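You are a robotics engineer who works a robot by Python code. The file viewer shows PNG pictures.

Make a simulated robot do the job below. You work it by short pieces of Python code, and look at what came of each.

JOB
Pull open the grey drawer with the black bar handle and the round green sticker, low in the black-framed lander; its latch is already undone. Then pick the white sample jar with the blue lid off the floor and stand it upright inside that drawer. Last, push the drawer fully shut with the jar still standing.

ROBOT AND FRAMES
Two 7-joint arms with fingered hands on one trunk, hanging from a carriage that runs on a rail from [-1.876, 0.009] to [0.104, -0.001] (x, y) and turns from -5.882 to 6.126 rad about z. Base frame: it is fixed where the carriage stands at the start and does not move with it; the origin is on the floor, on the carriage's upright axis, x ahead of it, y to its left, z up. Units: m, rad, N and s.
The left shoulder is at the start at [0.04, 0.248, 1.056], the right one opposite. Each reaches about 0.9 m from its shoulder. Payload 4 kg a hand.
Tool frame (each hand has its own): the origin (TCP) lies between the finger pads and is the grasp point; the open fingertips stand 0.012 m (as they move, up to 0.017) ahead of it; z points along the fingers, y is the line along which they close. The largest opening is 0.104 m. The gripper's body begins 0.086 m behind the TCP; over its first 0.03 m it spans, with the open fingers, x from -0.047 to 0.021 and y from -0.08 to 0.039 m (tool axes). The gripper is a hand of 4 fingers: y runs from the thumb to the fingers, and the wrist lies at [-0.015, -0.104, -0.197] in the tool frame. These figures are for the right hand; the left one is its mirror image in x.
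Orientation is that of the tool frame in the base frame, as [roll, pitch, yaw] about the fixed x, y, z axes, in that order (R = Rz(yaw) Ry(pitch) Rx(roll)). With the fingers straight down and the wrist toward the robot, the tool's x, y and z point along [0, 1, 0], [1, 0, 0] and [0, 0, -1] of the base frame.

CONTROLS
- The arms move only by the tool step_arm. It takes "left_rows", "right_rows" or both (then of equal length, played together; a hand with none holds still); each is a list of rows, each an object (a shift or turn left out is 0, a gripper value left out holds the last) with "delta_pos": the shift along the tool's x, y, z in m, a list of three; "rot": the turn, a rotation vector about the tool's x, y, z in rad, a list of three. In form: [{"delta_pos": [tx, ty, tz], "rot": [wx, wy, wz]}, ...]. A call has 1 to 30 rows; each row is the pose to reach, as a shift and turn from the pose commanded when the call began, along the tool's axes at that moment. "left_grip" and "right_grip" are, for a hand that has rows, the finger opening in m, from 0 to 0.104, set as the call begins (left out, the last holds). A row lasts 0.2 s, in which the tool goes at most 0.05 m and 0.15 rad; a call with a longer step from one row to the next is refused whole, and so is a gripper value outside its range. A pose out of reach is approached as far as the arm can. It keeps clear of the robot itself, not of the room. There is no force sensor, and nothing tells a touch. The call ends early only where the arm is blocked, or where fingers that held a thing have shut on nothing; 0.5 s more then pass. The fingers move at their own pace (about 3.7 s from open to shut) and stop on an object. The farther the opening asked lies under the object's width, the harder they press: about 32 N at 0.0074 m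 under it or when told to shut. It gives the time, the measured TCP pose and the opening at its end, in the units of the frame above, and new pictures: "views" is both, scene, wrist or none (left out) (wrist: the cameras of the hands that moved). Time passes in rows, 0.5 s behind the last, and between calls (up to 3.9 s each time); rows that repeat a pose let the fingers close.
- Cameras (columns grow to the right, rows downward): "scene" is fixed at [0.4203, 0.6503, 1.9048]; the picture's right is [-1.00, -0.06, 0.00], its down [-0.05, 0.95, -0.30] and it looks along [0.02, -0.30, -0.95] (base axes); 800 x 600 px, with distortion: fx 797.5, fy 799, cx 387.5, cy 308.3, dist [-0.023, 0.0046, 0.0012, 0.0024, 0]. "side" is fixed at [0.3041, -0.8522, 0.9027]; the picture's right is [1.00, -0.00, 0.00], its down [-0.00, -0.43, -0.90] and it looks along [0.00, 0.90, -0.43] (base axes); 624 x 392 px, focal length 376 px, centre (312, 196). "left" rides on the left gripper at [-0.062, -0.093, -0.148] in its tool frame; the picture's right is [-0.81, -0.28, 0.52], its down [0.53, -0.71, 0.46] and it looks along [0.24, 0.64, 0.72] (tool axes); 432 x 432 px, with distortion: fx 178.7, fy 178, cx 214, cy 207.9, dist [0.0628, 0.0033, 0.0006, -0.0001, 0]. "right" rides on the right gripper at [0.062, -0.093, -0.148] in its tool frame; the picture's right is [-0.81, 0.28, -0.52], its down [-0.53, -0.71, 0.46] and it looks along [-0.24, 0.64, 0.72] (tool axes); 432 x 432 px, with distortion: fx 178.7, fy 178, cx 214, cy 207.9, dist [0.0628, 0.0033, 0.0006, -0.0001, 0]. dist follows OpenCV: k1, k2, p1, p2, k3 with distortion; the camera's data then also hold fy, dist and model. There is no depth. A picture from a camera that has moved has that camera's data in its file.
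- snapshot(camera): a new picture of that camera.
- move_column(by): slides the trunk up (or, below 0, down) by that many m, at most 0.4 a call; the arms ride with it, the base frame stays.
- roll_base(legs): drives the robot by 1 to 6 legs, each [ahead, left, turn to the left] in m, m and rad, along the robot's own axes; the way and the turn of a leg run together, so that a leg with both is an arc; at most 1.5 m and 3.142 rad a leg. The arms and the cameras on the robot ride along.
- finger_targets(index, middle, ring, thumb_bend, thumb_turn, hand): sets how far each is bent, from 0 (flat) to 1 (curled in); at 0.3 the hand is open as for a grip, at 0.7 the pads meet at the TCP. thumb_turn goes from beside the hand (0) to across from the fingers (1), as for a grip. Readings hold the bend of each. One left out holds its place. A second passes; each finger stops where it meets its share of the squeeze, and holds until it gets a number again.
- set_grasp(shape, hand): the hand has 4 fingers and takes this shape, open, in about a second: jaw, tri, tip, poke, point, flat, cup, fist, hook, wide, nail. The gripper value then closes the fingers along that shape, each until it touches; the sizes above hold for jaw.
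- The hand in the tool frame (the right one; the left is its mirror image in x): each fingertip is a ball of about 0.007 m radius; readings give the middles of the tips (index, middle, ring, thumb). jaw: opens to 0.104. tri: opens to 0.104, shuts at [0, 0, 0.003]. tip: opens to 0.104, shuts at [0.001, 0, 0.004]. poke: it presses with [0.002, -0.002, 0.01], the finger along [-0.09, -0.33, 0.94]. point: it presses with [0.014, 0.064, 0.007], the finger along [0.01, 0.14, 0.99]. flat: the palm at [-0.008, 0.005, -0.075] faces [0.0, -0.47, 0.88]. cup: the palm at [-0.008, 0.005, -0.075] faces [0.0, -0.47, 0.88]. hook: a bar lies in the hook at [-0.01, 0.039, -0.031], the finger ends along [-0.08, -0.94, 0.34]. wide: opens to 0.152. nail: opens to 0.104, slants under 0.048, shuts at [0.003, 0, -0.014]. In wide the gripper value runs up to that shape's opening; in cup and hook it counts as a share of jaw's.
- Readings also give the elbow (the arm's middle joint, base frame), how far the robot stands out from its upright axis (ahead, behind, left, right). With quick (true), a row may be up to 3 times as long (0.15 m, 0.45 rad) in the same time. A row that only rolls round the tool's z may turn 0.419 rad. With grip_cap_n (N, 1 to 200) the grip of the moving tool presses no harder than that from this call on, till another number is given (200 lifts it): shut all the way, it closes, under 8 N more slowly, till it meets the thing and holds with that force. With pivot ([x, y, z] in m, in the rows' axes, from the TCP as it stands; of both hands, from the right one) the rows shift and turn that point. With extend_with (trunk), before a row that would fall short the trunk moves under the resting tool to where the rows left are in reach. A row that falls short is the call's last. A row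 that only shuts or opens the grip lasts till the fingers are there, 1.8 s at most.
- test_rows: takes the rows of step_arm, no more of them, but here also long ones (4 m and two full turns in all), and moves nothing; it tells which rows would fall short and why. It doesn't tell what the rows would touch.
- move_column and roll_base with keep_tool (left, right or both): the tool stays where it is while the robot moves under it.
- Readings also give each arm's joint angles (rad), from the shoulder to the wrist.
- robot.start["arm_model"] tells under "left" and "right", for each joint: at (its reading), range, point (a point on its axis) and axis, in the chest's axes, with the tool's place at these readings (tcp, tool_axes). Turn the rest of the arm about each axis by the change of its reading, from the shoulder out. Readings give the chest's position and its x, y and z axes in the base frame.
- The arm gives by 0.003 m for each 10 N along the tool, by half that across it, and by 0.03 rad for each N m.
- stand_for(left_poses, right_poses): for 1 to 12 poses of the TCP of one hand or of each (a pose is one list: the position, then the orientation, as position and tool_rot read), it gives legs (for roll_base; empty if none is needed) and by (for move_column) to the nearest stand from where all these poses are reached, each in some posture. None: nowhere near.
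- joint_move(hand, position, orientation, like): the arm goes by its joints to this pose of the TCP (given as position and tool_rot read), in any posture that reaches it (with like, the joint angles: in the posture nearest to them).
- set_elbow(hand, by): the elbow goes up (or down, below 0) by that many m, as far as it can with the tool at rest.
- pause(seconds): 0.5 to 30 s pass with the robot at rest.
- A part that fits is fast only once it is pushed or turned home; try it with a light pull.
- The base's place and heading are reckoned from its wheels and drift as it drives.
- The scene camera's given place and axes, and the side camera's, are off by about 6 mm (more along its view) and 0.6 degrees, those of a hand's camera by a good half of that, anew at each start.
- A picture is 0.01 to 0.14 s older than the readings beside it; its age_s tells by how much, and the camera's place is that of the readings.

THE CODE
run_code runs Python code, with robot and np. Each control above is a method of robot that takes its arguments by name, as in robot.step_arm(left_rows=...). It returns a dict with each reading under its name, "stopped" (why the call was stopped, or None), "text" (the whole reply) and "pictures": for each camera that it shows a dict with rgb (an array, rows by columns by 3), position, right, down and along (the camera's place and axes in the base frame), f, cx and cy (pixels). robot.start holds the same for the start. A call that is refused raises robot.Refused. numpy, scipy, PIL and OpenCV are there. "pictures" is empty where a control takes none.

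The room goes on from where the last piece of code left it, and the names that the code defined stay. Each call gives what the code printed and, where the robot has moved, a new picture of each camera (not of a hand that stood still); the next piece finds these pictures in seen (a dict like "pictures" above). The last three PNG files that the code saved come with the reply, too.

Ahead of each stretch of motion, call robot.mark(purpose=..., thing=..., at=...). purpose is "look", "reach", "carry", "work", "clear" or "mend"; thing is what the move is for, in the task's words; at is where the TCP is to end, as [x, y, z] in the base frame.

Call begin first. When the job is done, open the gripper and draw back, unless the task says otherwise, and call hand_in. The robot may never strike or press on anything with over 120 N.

Request:
begin()

```text
The code runs in /workdir/runs/start0.
t: 0.0
left_position: [0.4435, 0.4555, 0.7625]
left_tool_rot: [3.141, -0.001, 1.571]
left_gripper_width: 0.1037
left_shape: jaw
left_bend: [0.3, 0.3, 0.3, 0.3, 0.97]
left_fingertips: [[-0.0062, 0.0578, 0.0034], [0.0106, 0.058, 0.0042], [0.0286, 0.0599, -0.0003], [-0.0003, -0.0584, 0.0024]]
left_joint angles: [-0.222, 0.719, 0.447, 2.119, 0.812, -1.393, 0.066]
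left_elbow: [0.013, 0.4736, 0.8179]
right_position: [0.6356, -0.0265, 0.8138]
right_tool_rot: [-3.14, 0.0, 1.571]
right_gripper_width: 0.1038
right_shape: jaw
right_bend: [0.3, 0.3, 0.3, 0.3, 0.97]
right_fingertips: [[0.0053, 0.0578, 0.0033], [-0.0104, 0.0591, 0.004], [-0.0275, 0.0594, 0.0005], [0.0009, -0.0584, 0.0021]]
right_joint angles: [1.393, 0.389, -1.456, 1.51, -2.327, 1.328, -1.97]
right_elbow: [0.3496, -0.3428, 1.0018]
trunk travel left (down, up): [-0.178, 0.585]
robot x, y, heading: [-0.0004, 0.0003, -0.007]
stands out: [0.712, 0.094, 0.55, 0.413]
chest position: [0.0007, 0.0003, 1.0557]
chest axes: [[1.0, 0.0, 0.0], [0.0, 1.0, 0.0], [0.0, 0.0, 1.0]]
at 0 s; pictures: scene, right, left, side
```

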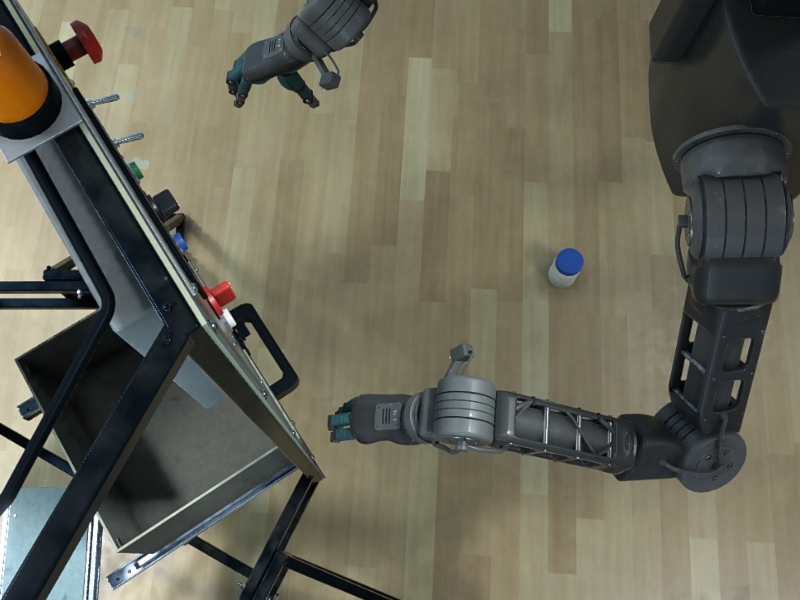

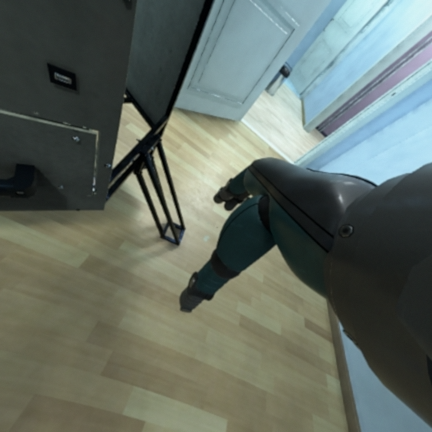

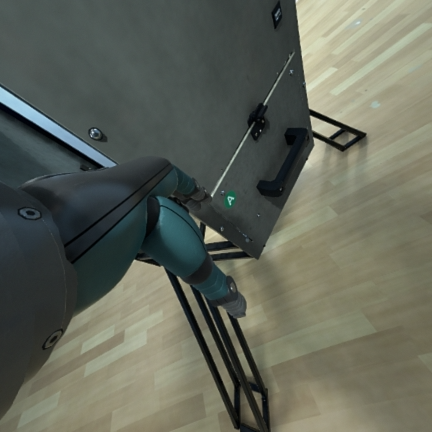

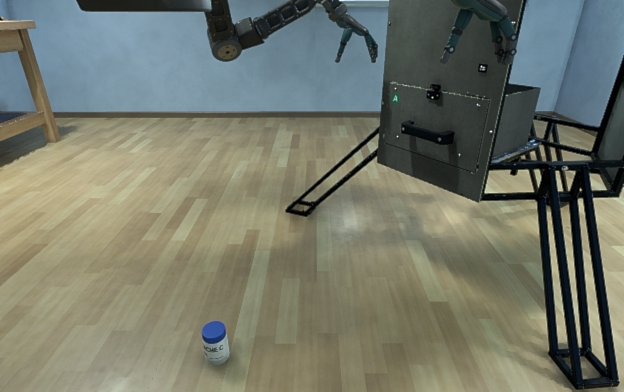

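```python
import numpy as np, cv2, json
from PIL import Image
S=robot.start
print(S.keys())
for k,v in S['pictures'].items():
    print(k,{a:(b if a!='rgb' else b.shape) for a,b in v.items()})
print(json.dumps(S['arm_model'],default=lambda o:np.asarray(o).tolist()))
P0=S['pictures']
def crop(p,x0,y0,x1,y1,s,name,grid=None):
    im=Image.fromarray(p['rgb'][y0:y1,x0:x1]).resize(((x1-x0)*s,(y1-y0)*s),Image.BICUBIC)
    im.save(name)
for k in P0: Image.fromarray(P0[k]['rgb']).save(f's0_{k}.png')
crop(P0['side'],360,50,560,220,5,'a.png')
crop(P0['scene'],0,270,350,600,3,'b.png')
crop(P0['left'],180,30,380,280,4,'c.png')
```

```text
dict_keys(['stopped', 'text', 't', 'left_position', 'left_tool_rot', 'left_gripper_width', 'left_shape', 'left_bend', 'left_fingertips', 'left_joint angles', 'left_elbow', 'right_position', 'right_tool_rot', 'right_gripper_width', 'right_shape', 'right_bend', 'right_fingertips', 'right_joint angles', 'right_elbow', 'trunk travel left (down, up)', 'robot x, y, heading', 'stands out', 'chest position', 'chest axes', 'pictures', 'arm_model'])
scene {'position': array([0.4203, 0.6503, 1.9048]), 'right': array([-0.9985, -0.0556,  0.    ]), 'down': array([-0.0531,  0.9532, -0.2976]), 'along': array([ 0.0166, -0.2971, -0.9547]), 'f': 797.5, 'cx': 387.5, 'cy': 308.3, 'fy': 799.0, 'dist': array([-0.023 ,  0.0046,  0.0012,  0.0024,  0.    ]), 'model': 'radial', 'age_s': 0.038, 'rgb': (600, 800, 3)}
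right {'position': array([0.5445, 0.0342, 0.9616]), 'right': array([ 0.2741, -0.8107,  0.5173]), 'down': array([-0.7133, -0.5321, -0.456 ]), 'along': array([ 0.645 , -0.244 , -0.7242]), 'f': 178.7, 'cx': 214.0, 'cy': 207.9, 'fy': 178.0, 'dist': array([ 0.0628,  0.0033,  0.0006, -0.0001,  0.    ]), 'model': 'radial', 'age_s': 0.035, 'rgb': (432, 432, 3)}
left {'position': array([0.351 , 0.3942, 0.9117]), 'right': array([-0.2748, -0.8104, -0.5175]), 'down': array([-0.7138,  0.5325, -0.4549]), 'along': array([ 0.6442,  0.2444, -0.7248]), 'f': 178.7, 'cx': 214.0, 'cy': 207.9, 'fy': 178.0, 'dist': array([ 0.0628,  0.0033,  0.0006, -0.0001,  0.    ]), 'model': 'radial', 'age_s': 0.039, 'rgb': (432, 432, 3)}
side {'position': array([ 0.3041, -0.8522,  0.9027]), 'right': array([ 1.    , -0.0029,  0.    ]), 'down': array([-0.0013, -0.4335, -0.9011]), 'along': array([ 0.0026,  0.9011, -0.4335]), 'f': 376.0, 'cx': 312.0, 'cy': 196.0, 'age_s': 0.036, 'rgb': (392, 624, 3)}
{"left": {"at": [-0.22183, 0.7182, 0.44663, 2.11848, 0.81088, -1.39312, 0.0658], "range": [[-1.15192, 2.96706], [-0.40143, 2.56563], [-2.56563, 2.56563], [0.03491, 2.51327], [-2.86234, 2.86234], [-2.00713, 2.00713], [-3.00197, 3.00197]], "point": [[0.04, 0.1765, 0.0], [0.04, 0.2483, 0.0], [0.0238, 0.3123, -0.0715], [0.0152, 0.4718, -0.2359], [0.1261, 0.487, -0.2033], [0.3391, 0.4715, -0.0958], [0.3722, 0.4714, -0.1397]], "axis": [[0.0, -1.0, 0.0], [0.9755, 0.0, -0.2201], [0.1657, -0.658, 0.7345], [0.2908, -0.6791, -0.674], [-0.8908, 0.065, -0.4498], [-0.0529, -0.9978, -0.0394], [-0.6017, 0.0003, 0.7987]], "slides": [false, false, false, false, false, false, false], "tcp": [0.4435, 0.4564, -0.2931], "tool_axes": [[0.0003, 1.0, -0.0002], [1.0, -0.0003, -0.0001], [-0.0001, -0.0002, -1.0]]}, "right": {"at": [1.3933, 0.38868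, -1.4563, 1.51006, -2.32583, 1.32907, -1.96995], "range": [[-1.15192, 2.96706], [-0.40143, 2.56563], [-2.56563, 2.56563], [0.03491, 2.51327], [-2.86234, 2.86234], [-2.00713, 2.00713], [-3.00197, 3.00197]], "point": [[0.04, -0.1765, 0.0], [0.04, -0.2483, 0.0], [0.1286, -0.2852, -0.0159], [0.3475, -0.343, -0.0516], [0.4249, -0.2557, -0.0527], [0.5313, -0.0419, -0.0441], [0.5644, -0.0419, -0.088]], "axis": [[0.0, -1.0, 0.0], [-0.1766, 0.0, -0.9843], [0.9108, -0.379, -0.1634], [0.1329, -0.1057, 0.9855], [0.4454, 0.8946, 0.0359], [-0.7359, 0.3886, -0.5545], [0.6018, 0.0001, -0.7986]], "slides": [false, false, false, false, false, false, false], "tcp": [0.6358, -0.0268, -0.2413], "tool_axes": [[-0.0001, 1.0, 0.0001], [1.0, 0.0001, 0.0], [0.0, 0.0001, -1.0]]}}
at 0 s; pictures: a.png, b.png, c.png
```

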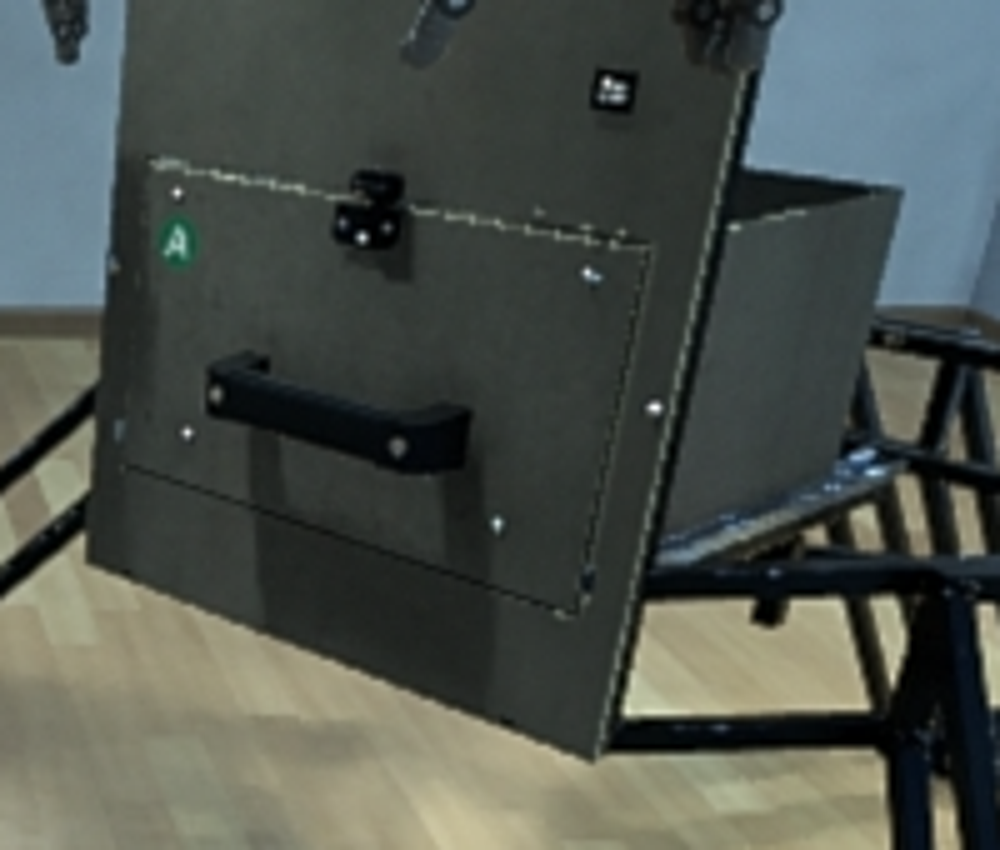

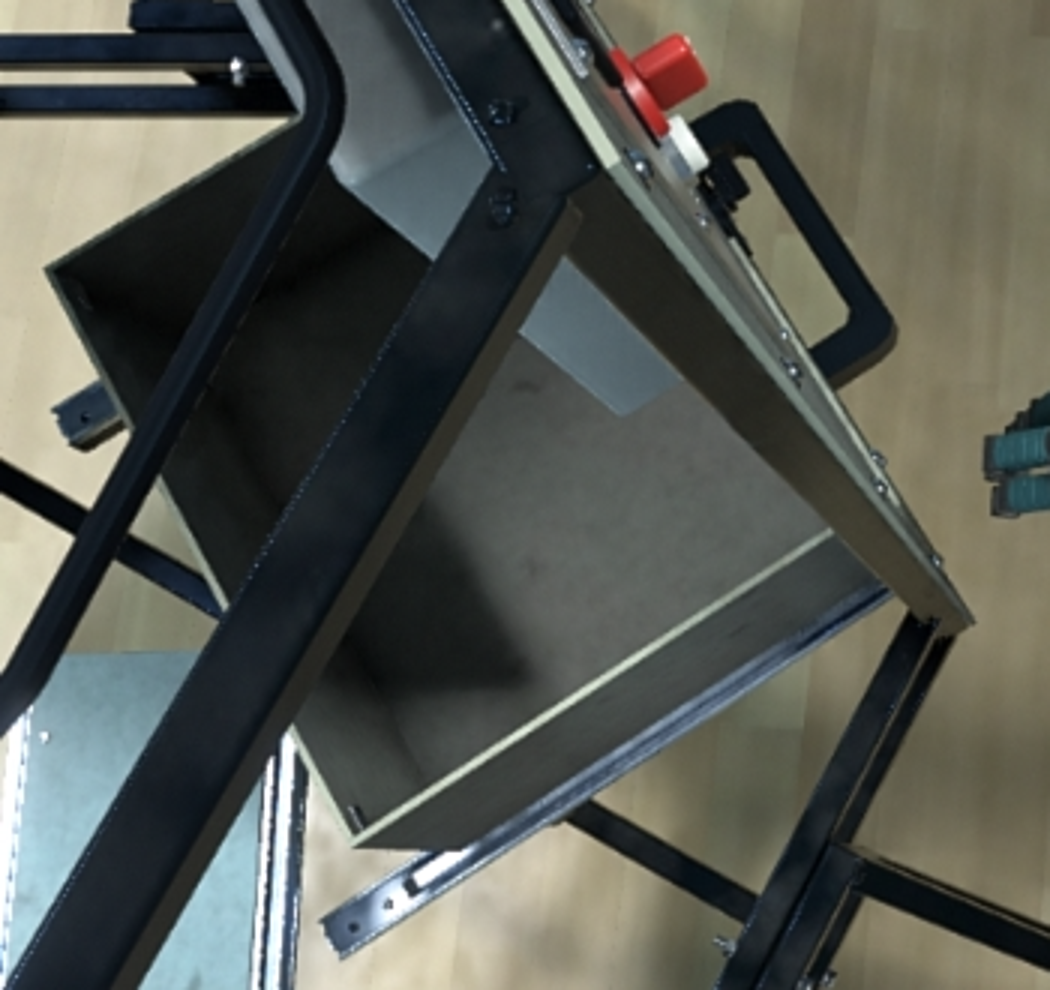

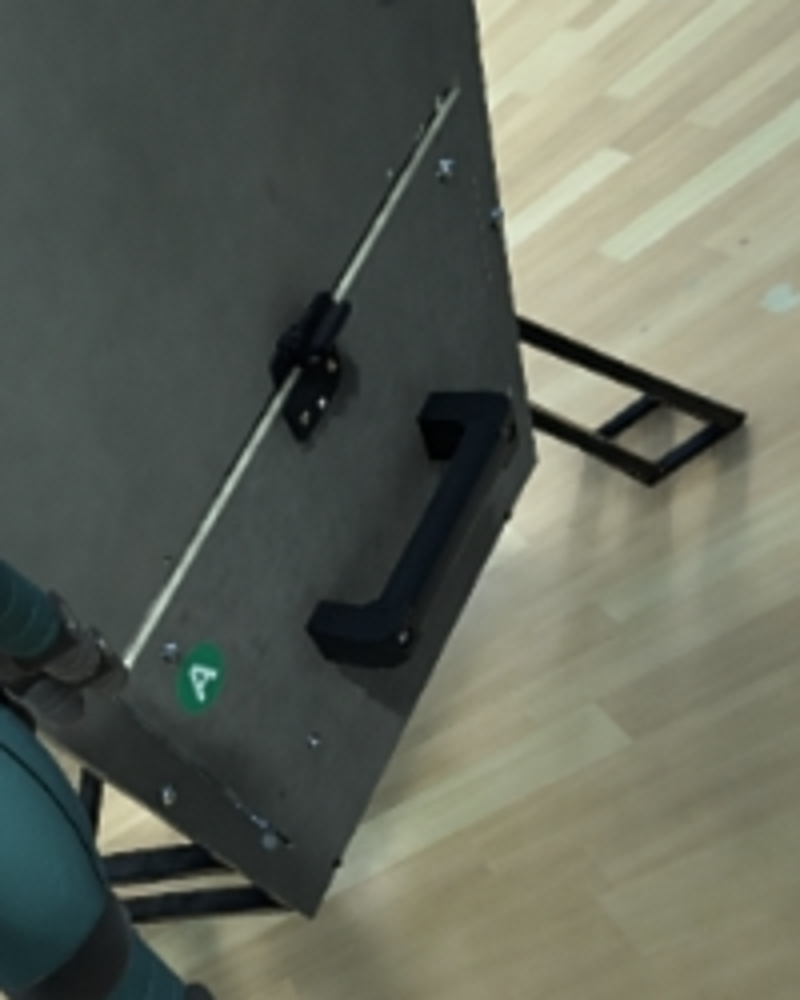

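```python
from scipy.spatial.transform import Rotation as Rot
np.set_printoptions(precision=4,suppress=True,linewidth=160)
def KD(p):
    K=np.array([[p['f'],0,p['cx']],[0,p.get('fy',p['f']),p['cy']],[0,0,1.]])
    D=np.array(p.get('dist',np.zeros(5)),float)
    return K,D
def CR(p): return np.array([p['right'],p['down'],p['along']]).T
def ray(p,u,v):
    K,D=KD(p)
    x=cv2.undistortPointsIter(np.array([[[u,v]]],float),K,D,None,None,(3,100,1e-10))[0,0]
    d=CR(p)@np.array([x[0],x[1],1]); return np.array(p['position']),d/np.linalg.norm(d)
def proj(p,X):
    K,D=KD(p); X=np.atleast_2d(X).astype(float)
    Xc=(X-p['position'])@CR(p)
    return cv2.projectPoints(Xc,np.zeros(3),np.zeros(3),K,D)[0][:,0]
def tri(*obs):
    A=np.zeros((3,3));b=np.zeros(3);rs=[]
    for p,u,v in obs:
        o,d=ray(p,u,v);M=np.eye(3)-np.outer(d,d);A+=M;b+=M@o;rs.append((o,M))
    X=np.linalg.solve(A,b)
    return X,np.array([np.linalg.norm(M@(X-o)) for o,M in rs])
def onz(p,u,v,z):
    o,d=ray(p,u,v);return o+d*(z-o[2])/d[2]
def onpl(p,u,v,q,n):
    o,d=ray(p,u,v);return o+d*((q-o)@n)/(d@n)
sd=lambda u,v:(P0['side'],360+(u+.5)/5-.5,50+(v+.5)/5-.5)
sc=lambda u,v:(P0['scene'],(u+.5)/3-.5,270+(v+.5)/3-.5)
lf=lambda u,v:(P0['left'],180+(u+.5)/4-.5,30+(v+.5)/4-.5)
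print('sticker',tri(sd(177,243),lf(201,679)))
print('screw TL',tri(sd(177,192),lf(170,652)))
print('screw BL',tri(sd(187,433),lf(314,741)))
print('screw TR',tri(sd(590,273),lf(445,168)))
print('handle screw L',tri(sd(216,394),lf(404,636)))
print('handle screw R',tri(sd(398,446),lf(509,432)))
print('front TL',tri(sd(150,160),lf(128,664)))
print('front TR',tri(sd(652,245),lf(456,90)))
print('panel BL',tri(sd(87,561),lf(313,917),sc(972,624)))
print('panel BR',tri(sd(598,761),lf(538,459)))
print('box back right top',tri(sd(903,190),sc(46,268)))
crop(P0['side'],190,305,245,380,12,'a.png')
crop(P0['scene'],535,235,600,300,12,'b.png')
crop(P0['right'],0,40,200,260,4,'c.png')
```

```text
sticker (array([0.5882, 0.4468, 0.6452]), array([0.0034, 0.0034]))
screw TL (array([0.5849, 0.448 , 0.6783]), array([0.0042, 0.0042]))
screw BL (array([0.6026, 0.4239, 0.519 ]), array([0.0033, 0.0033]))
screw TR (array([0.7686, 0.2048, 0.6757]), array([0.003, 0.003]))
handle screw L (array([0.6013, 0.3492, 0.5673]), array([0.0035, 0.0035]))
handle screw R (array([0.6861, 0.2355, 0.567 ]), array([0.0028, 0.0028]))
front TL (array([0.5695, 0.4623, 0.6987]), array([0.0016, 0.0016]))
front TR (array([0.7899, 0.1836, 0.6944]), array([0.0039, 0.0039]))
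panel BL (array([0.5522, 0.5079, 0.3909]), array([0.0067, 0.0082, 0.0092]))
panel BR (array([0.8082, 0.1593, 0.3939]), array([0.0032, 0.0032]))
box back right top (array([1.0319, 0.3839, 0.6898]), array([0.0081, 0.0081]))
at 0 s; pictures: a.png, b.png, c.png
```

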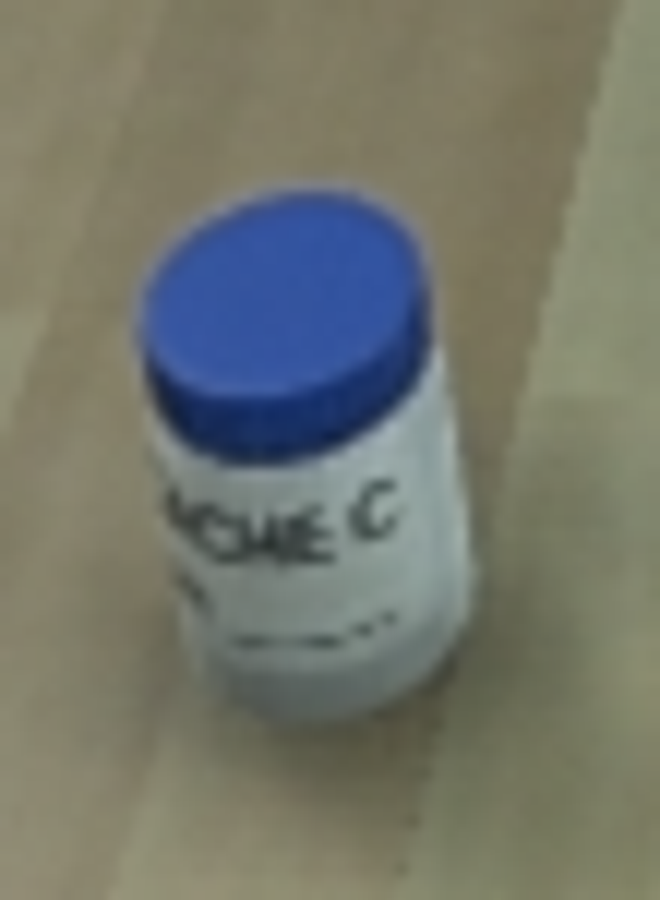

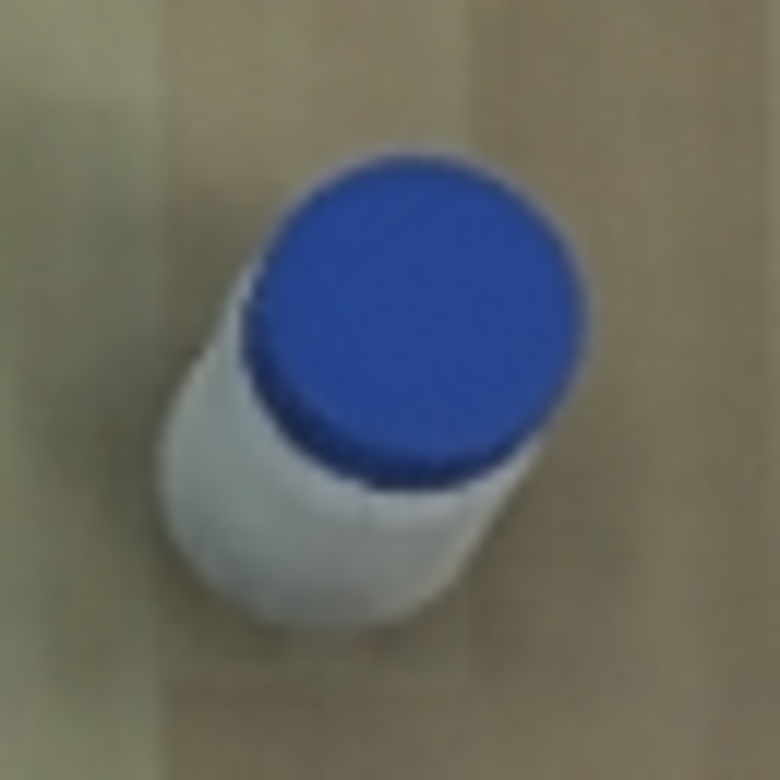

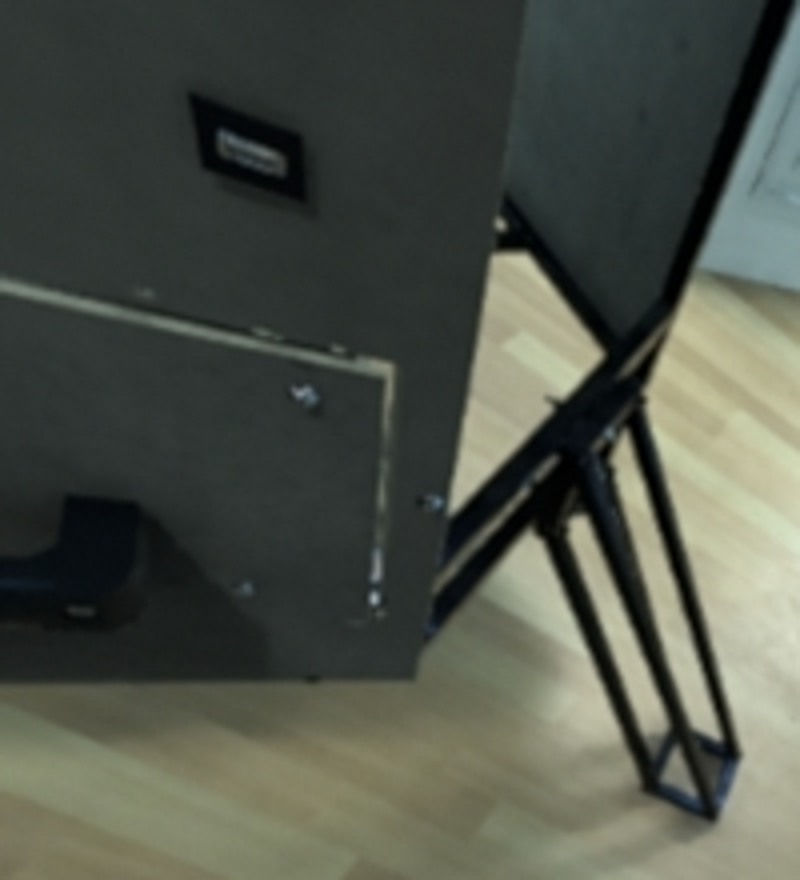

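```python
def gcrop(p,x0,y0,x1,y1,s,name,pts=None,gamma=1.0,lines=None):
    a=p['rgb'][y0:y1,x0:x1].astype(float)/255
    a=(255*a**gamma).astype(np.uint8)
    im=np.array(Image.fromarray(a).resize(((x1-x0)*s,(y1-y0)*s),Image.BICUBIC))
    f=lambda uv:(int(round((uv[0]-x0+.5)*s-.5)),int(round((uv[1]-y0+.5)*s-.5)))
    if pts is not None:
        for uv in proj(p,np.array(pts)): cv2.circle(im,f(uv),3,(255,0,0),1)
    if lines is not None:
        for L in lines:
            uv=proj(p,np.array(L))
            for i in range(len(uv)-1): cv2.line(im,f(uv[i]),f(uv[i+1]),(255,60,60),1)
    Image.fromarray(im).save(name)
def pose(r,h): return np.array(r[h+'_position']),Rot.from_euler('xyz',r[h+'_tool_rot']).as_matrix()
def tips(r,h):
    p,R=pose(r,h);return p+np.array(r[h+'_fingertips'])@R.T
T=np.vstack([tips(S,'left'),tips(S,'right')])
gcrop(P0['side'],320,0,530,90,6,'a.png',T,0.6)
gcrop(P0['scene'],210,30,350,130,7,'b.png',T,0.6)
gcrop(P0['scene'],210,285,380,495,5,'c.png',T,0.55)
```

```text
at 0 s; pictures: a.png, b.png, c.png
```

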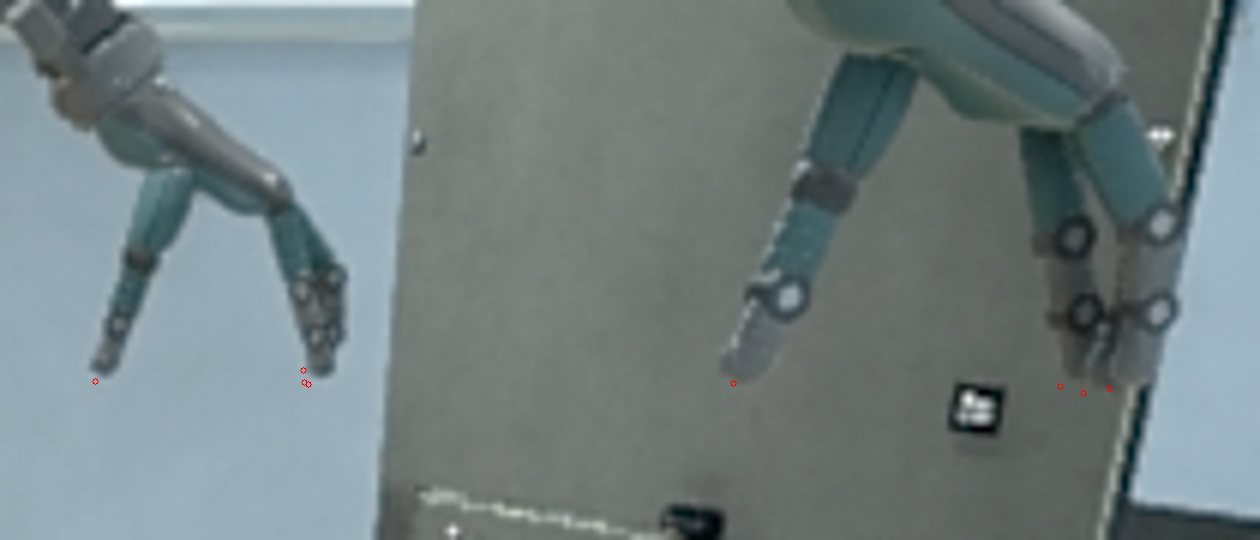

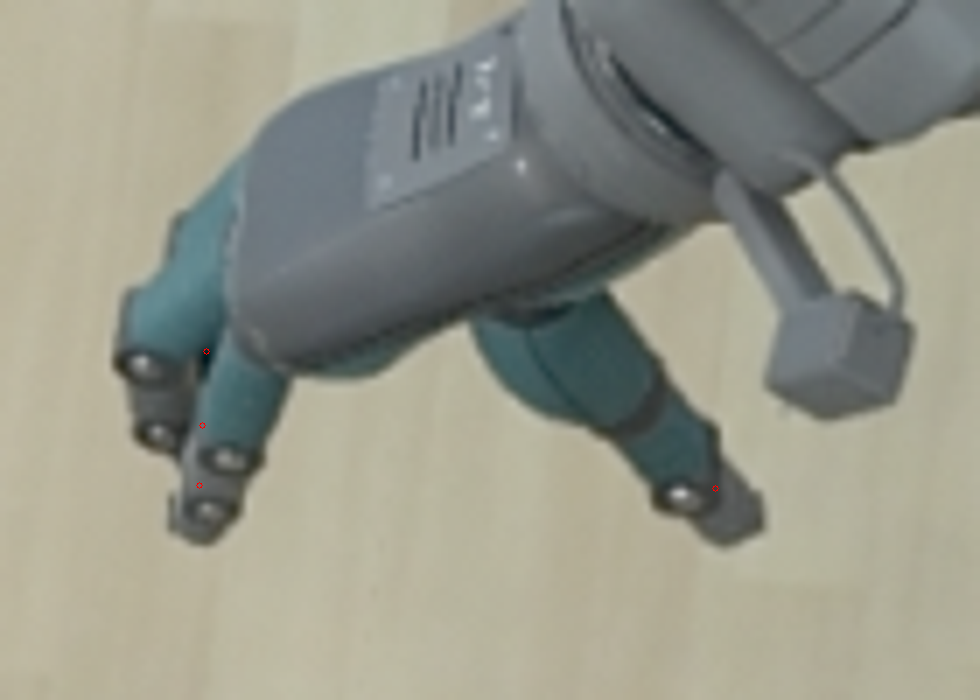

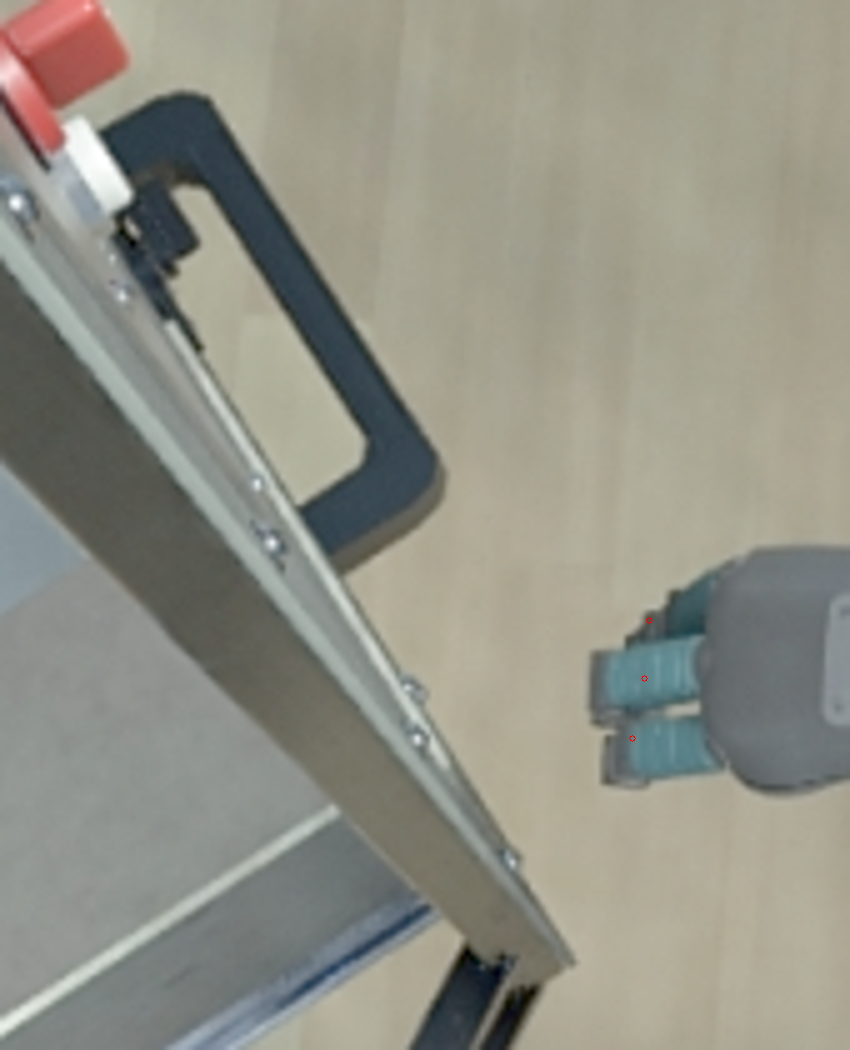

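```python
from scipy.optimize import least_squares
def px(x0,y0,s): return lambda u,v:(x0+(u+.5)/s-.5,y0+(v+.5)/s-.5)
sd_=px(360,50,5);sc_=px(0,270,3);lf_=px(180,30,4);rt_=px(0,40,4)
sd2=px(320,0,6);sc2=px(210,30,7);sc3=px(210,285,5);sdj=px(190,305,12);scj=px(535,235,12)
# obs: (point name, cam name, pic, uv, sigma px)
OBS=[]
def ob(n,c,uv,s=0.6,P=P0): OBS.append((n,c,P[c],np.array(uv,float),s))
ob('stk','side',sd_(177,243));ob('stk','left',lf_(201,679))
ob('sTL','side',sd_(177,192));ob('sTL','left',lf_(170,652));ob('sTL','scene',sc3(414,692),1)
ob('sBL','side',sd_(187,433));ob('sBL','left',lf_(314,741))
ob('sTR','side',sd_(590,273));ob('sTR','left',lf_(445,168));ob('sTR','right',rt_(304,396))
ob('sBR','side',sd_(497,524));ob('sBR','right',rt_(243,588))
ob('hL','side',sd_(216,394));ob('hL','left',lf_(404,636))
ob('hR','side',sd_(398,446));ob('hR','left',lf_(509,432));ob('hR','right',rt_(79,611))
ob('fTL','side',sd_(150,160),1);ob('fTL','left',lf_(128,664),1);ob('fTL','scene',sc3(447,768),1.5)
ob('fTR','side',sd_(652,245),1);ob('fTR','left',lf_(456,90),1);ob('fTR','right',rt_(392,372),1)
ob('pBL','side',sd_(87,561));ob('pBL','left',lf_(313,917));ob('pBL','scene',sc3(576,963),1)
ob('pBR','side',sd_(595,761));ob('pBR','left',lf_(538,459));ob('pBR','right',rt_(415,680))
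ob('psR','side',sd_(654,407));ob('psR','left',lf_(495,214));ob('psR','right',rt_(430,503))
ob('psL','side',sd_(112,264),1);ob('psL','left',lf_(168,795));ob('psL','scene',sc3(511,860),1)
ob('usb','side',sd_(613,89),1);ob('usb','right',rt_(251,152),1);ob('usb','left',(278,13),1)
ob('bBR','side',sd_(903,190),1);ob('bBR','scene',sc_(46,268),1)
ob('lid','side',sdj(285,292));ob('lid','scene',scj(420,308))
KN={}
tl=tips(S,'left');tr=tips(S,'right')
KN['lth']=tl[3];KN['lmid']=tl[:3].mean(0);KN['rth']=tr[3];KN['rix']=tr[0];KN['rrg']=tr[2]
ob('lth','side',sd2(106,362),.7);ob('lmid','side',sd2(320,360),1);ob('rth','side',sd2(743,359),.7);ob('rrg','side',sd2(1131,360),1.5)
ob('rth','scene',sc2(730,513),1.2);ob('rix','scene',sc2(203,512),1.5)
CAMS=['scene','side','left','right']
def corr(p,c):
    q=dict(p);R=CR(p);R2=R@Rot.from_rotvec(c[3:]).as_matrix()
    q['position']=p['position']+R@c[:3];q['right'],q['down'],q['along']=R2.T;return q
def bundle(extra=None):
    names=sorted({o[0] for o in OBS if o[0] not in KN})
    X0=np.array([tri(*[(o[2],*o[3]) for o in OBS if o[0]==n])[0] for n in names])
    def un(x):
        C={c:x[6*i:6*i+6] for i,c in enumerate(CAMS)}
        X=dict(zip(names,x[24:].reshape(-1,3)));X.update(KN);return C,X
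    def f(x):
        C,X=un(x);r=[]
        for n,c,p,uv,s in OBS: r+=list((proj(corr(p,C[c]),X[n])[0]-uv)/s)
        for c in CAMS:
            k=1 if c in('scene','side') else .55
            r+=list(C[c]/(k*np.array([.004,.004,.007,.007,.007,.007])))
        r+=[(X['sTL'][2]-X['sTR'][2])/.001,(X['hL'][2]-X['hR'][2])/.001,(X['pBL'][2]-X['pBR'][2])/.001,(X['psL'][2]-X['psR'][2])/.001,(X['sBL'][2]-X['sBR'][2])/.001]
        if extra: r+=extra(X)
        return np.array(r)
    s=least_squares(f,np.r_[np.zeros(24),X0.ravel()],loss='soft_l1',x_scale=.01)
    C,X=un(s.x)
    for (n,c,p,uv,sg),e in zip(OBS,s.fun[:2*len(OBS)].reshape(-1,2)):
        if np.linalg.norm(e)>1.5: print('big',n,c,e*sg)
    return C,X
C,X=bundle()
for c in C: print(c,C[c])
for n in X: print(n,X[n])
Q0={c:corr(P0[c],C[c]) for c in CAMS}
for a,b in [('sTL','sTR'),('hL','hR'),('pBL','pBR'),('psL','psR'),('sBL','sBR'),('fTL','fTR')]:
    d=X[a]-X[b];print(a,b,np.linalg.norm(d),np.degrees(np.arctan2(d[1],d[0]))-90,(X[a]+X[b])/2)
```

```text
big fTL left [-0.4844  1.5583]
big fTL scene [-0.1291 -6.0391]
big psL side [1.0072 1.7894]
big psL left [1.1355 0.1504]
big psL scene [-0.3375  1.8142]
scene [-0.0013 -0.0009  0.0034  0.0042 -0.0018  0.0023]
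side [ 0.0009  0.0019  0.0028 -0.0053 -0.0047 -0.    ]
left [ 0.      0.0045  0.0025 -0.0013 -0.0024  0.001 ]
right [ 0.0012  0.0001 -0.0016 -0.0002  0.0023 -0.002 ]
bBR [1.0305 0.3789 0.6837]
fTL [0.5696 0.4697 0.6886]
fTR [0.7882 0.1874 0.6867]
hL [0.5991 0.3531 0.5589]
hR [0.6845 0.2398 0.5592]
lid [ 0.0249 -0.0648  0.1015]
pBL [0.5506 0.5054 0.3846]
pBR [0.8062 0.1645 0.3848]
psL [0.5558 0.4985 0.6058]
psR [0.7988 0.1705 0.6048]
sBL [0.6004 0.4284 0.5104]
sBR [0.7502 0.2318 0.5107]
sTL [0.5835 0.4529 0.6684]
sTR [0.7668 0.2079 0.6681]
stk [0.5864 0.4514 0.6364]
usb [0.7622 0.2145 0.7671]
lth [0.3851 0.4552 0.7601]
lmid [0.5021 0.4665 0.7601]
rth [ 0.5772 -0.0256  0.8118]
rix [ 0.6934 -0.0212  0.8104]
rrg [ 0.695  -0.054   0.8132]
sTL sTR 0.305988248777286 36.80422976643602 [0.6751 0.3304 0.6682]
hL hR 0.14189978326543168 37.01632125444931 [0.6418 0.2964 0.5591]
pBL pBR 0.42607293021224363 36.86069140846037 [0.6784 0.335  0.3847]
psL psR 0.40816494520031754 36.536659111997295 [0.6773 0.3345 0.6053]
sBL sBR 0.24715108171442296 37.301774172557316 [0.6753 0.3301 0.5106]
fTL fTR 0.357041617829859 37.75786642000527 [0.6789 0.3286 0.6876]
at 0 s; pictures: none, as the robot has not moved
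```

```python
A=np.radians(36.85);n_=np.array([np.cos(A),np.sin(A),0]);t_=np.array([-np.sin(A),np.cos(A),0]);z_=np.array([0,0,1.])
O=np.array([0.6751,0.3303,0])+0.002*n_
RD=np.array([n_,t_,z_]).T
D=lambda x:(np.asarray(x)-O)@RD
W=lambda a,b,c:O+RD@np.array([a,b,c])
for k in X: print(k,D(X[k]))
q=Q0['scene']
for nm,uv in dict(outR=(211,100),outL=(438,455),inR=(207,187),inL=(368,440),footL_in=(300,510),footL_out=(330,556),footR_out=(104,128),cornR=(175,93)).items():
    print(nm,D(onz(q,*sc3(*uv),0.573)))
for nm,uv in dict(bBR=(46,268),bBL=(355,846),lf=(832,534)).items(): print(nm,D(onz(q,*sc_(*uv),0.684)))
# floor corner at back left
for z in (.45,.46,.47,.48): print(z,D(onz(q,*sc_(385,705),z)),D(onz(q,*sc_(463,848),z)))
q=Q0['side']
for nm,uv in dict(BL=(122,465),BR=(572,615)).items(): print(nm,D(onpl(q,*sd_(*uv),O,n_)))
for nm,uv in dict(ft=(470,410),fb=(464,467)).items(): print(nm,D(onpl(q,*sd_(*uv),O,n_)))
for nm,uv in dict(bt=(207,368),bb=(207,411),m=(300,440)).items(): print(nm,D(onpl(q,*sd_(*uv),O-.05*n_,n_)))
def circ(c,r,z): return [[c[0]+r*np.cos(a),c[1]+r*np.sin(a),z] for a in np.linspace(0,2*np.pi,40)]
J=X['lid']
L=[circ(J,.033,.1015),circ(J,.035,0),circ(J,.033,.083)]
gcrop(Q0['side'],190,305,245,380,12,'a.png',lines=L)
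gcrop(Q0['scene'],535,235,600,300,12,'b.png',lines=L)
gcrop(Q0['side'],385,75,475,160,12,'c.png',gamma=.5)
```

```text
bBR [ 0.3116 -0.1743  0.6837]
fTL [-0.0028  0.1748  0.6886]
fTR [ 0.0028 -0.1822  0.6867]
hL [-0.0492  0.0638  0.5589]
hR [-0.0488 -0.0781  0.5592]
lid [-0.7592  0.0737  0.1015]
pBL [0.0034 0.2148 0.3846]
pBR [ 0.0035 -0.2113  0.3848]
psL [0.0034 0.2062 0.6058]
psR [ 0.0011 -0.202   0.6048]
sBL [-0.0029  0.1233  0.5104]
sBR [-0.001  -0.1239  0.5107]
sTL [-0.0018  0.1531  0.6684]
sTR [-0.002  -0.1529  0.6681]
stk [-0.0003  0.1501  0.6364]
usb [-0.0017 -0.1449  0.7671]
lth [-0.1592  0.2739  0.7601]
lmid [-0.0588  0.2128  0.7601]
rth [-0.2938 -0.2261  0.8118]
rix [-0.1982 -0.2922  0.8104]
rrg [-0.2165 -0.3194  0.8132]
outR [-0.0507 -0.0828  0.573 ]
outL [-0.0501  0.0694  0.573 ]
inR [-0.0333 -0.0563  0.573 ]
inL [-0.033   0.0517  0.573 ]
footL_in [-0.001   0.0595  0.573 ]
footL_out [-0.0013  0.0787  0.573 ]
footR_out [-0.0142 -0.0949  0.573 ]
cornR [-0.0415 -0.0921  0.573 ]
bBR [ 0.3117 -0.1743  0.684 ]
bBL [0.312 0.175 0.684]
lf [0.0375 0.1755 0.684 ]
0.45 [0.3217 0.0695 0.45  ] [0.3222 0.1666 0.45  ]
0.46 [0.3194 0.0718 0.46  ] [0.3199 0.1682 0.46  ]
0.47 [0.3171 0.0741 0.47  ] [0.3176 0.1699 0.47  ]
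0.48 [0.3147 0.0765 0.48  ] [0.3152 0.1715 0.48  ]
BL [0.     0.183  0.4699]
BR [ 0.     -0.1807  0.4707]
ft [ 0.     -0.0913  0.5752]
fb [-0.     -0.0937  0.5399]
bt [-0.05    0.0718  0.5743]
bb [-0.05    0.0681  0.5463]
m [-0.05   -0.0082  0.5453]
at 0 s; pictures: a.png, b.png, c.png
```

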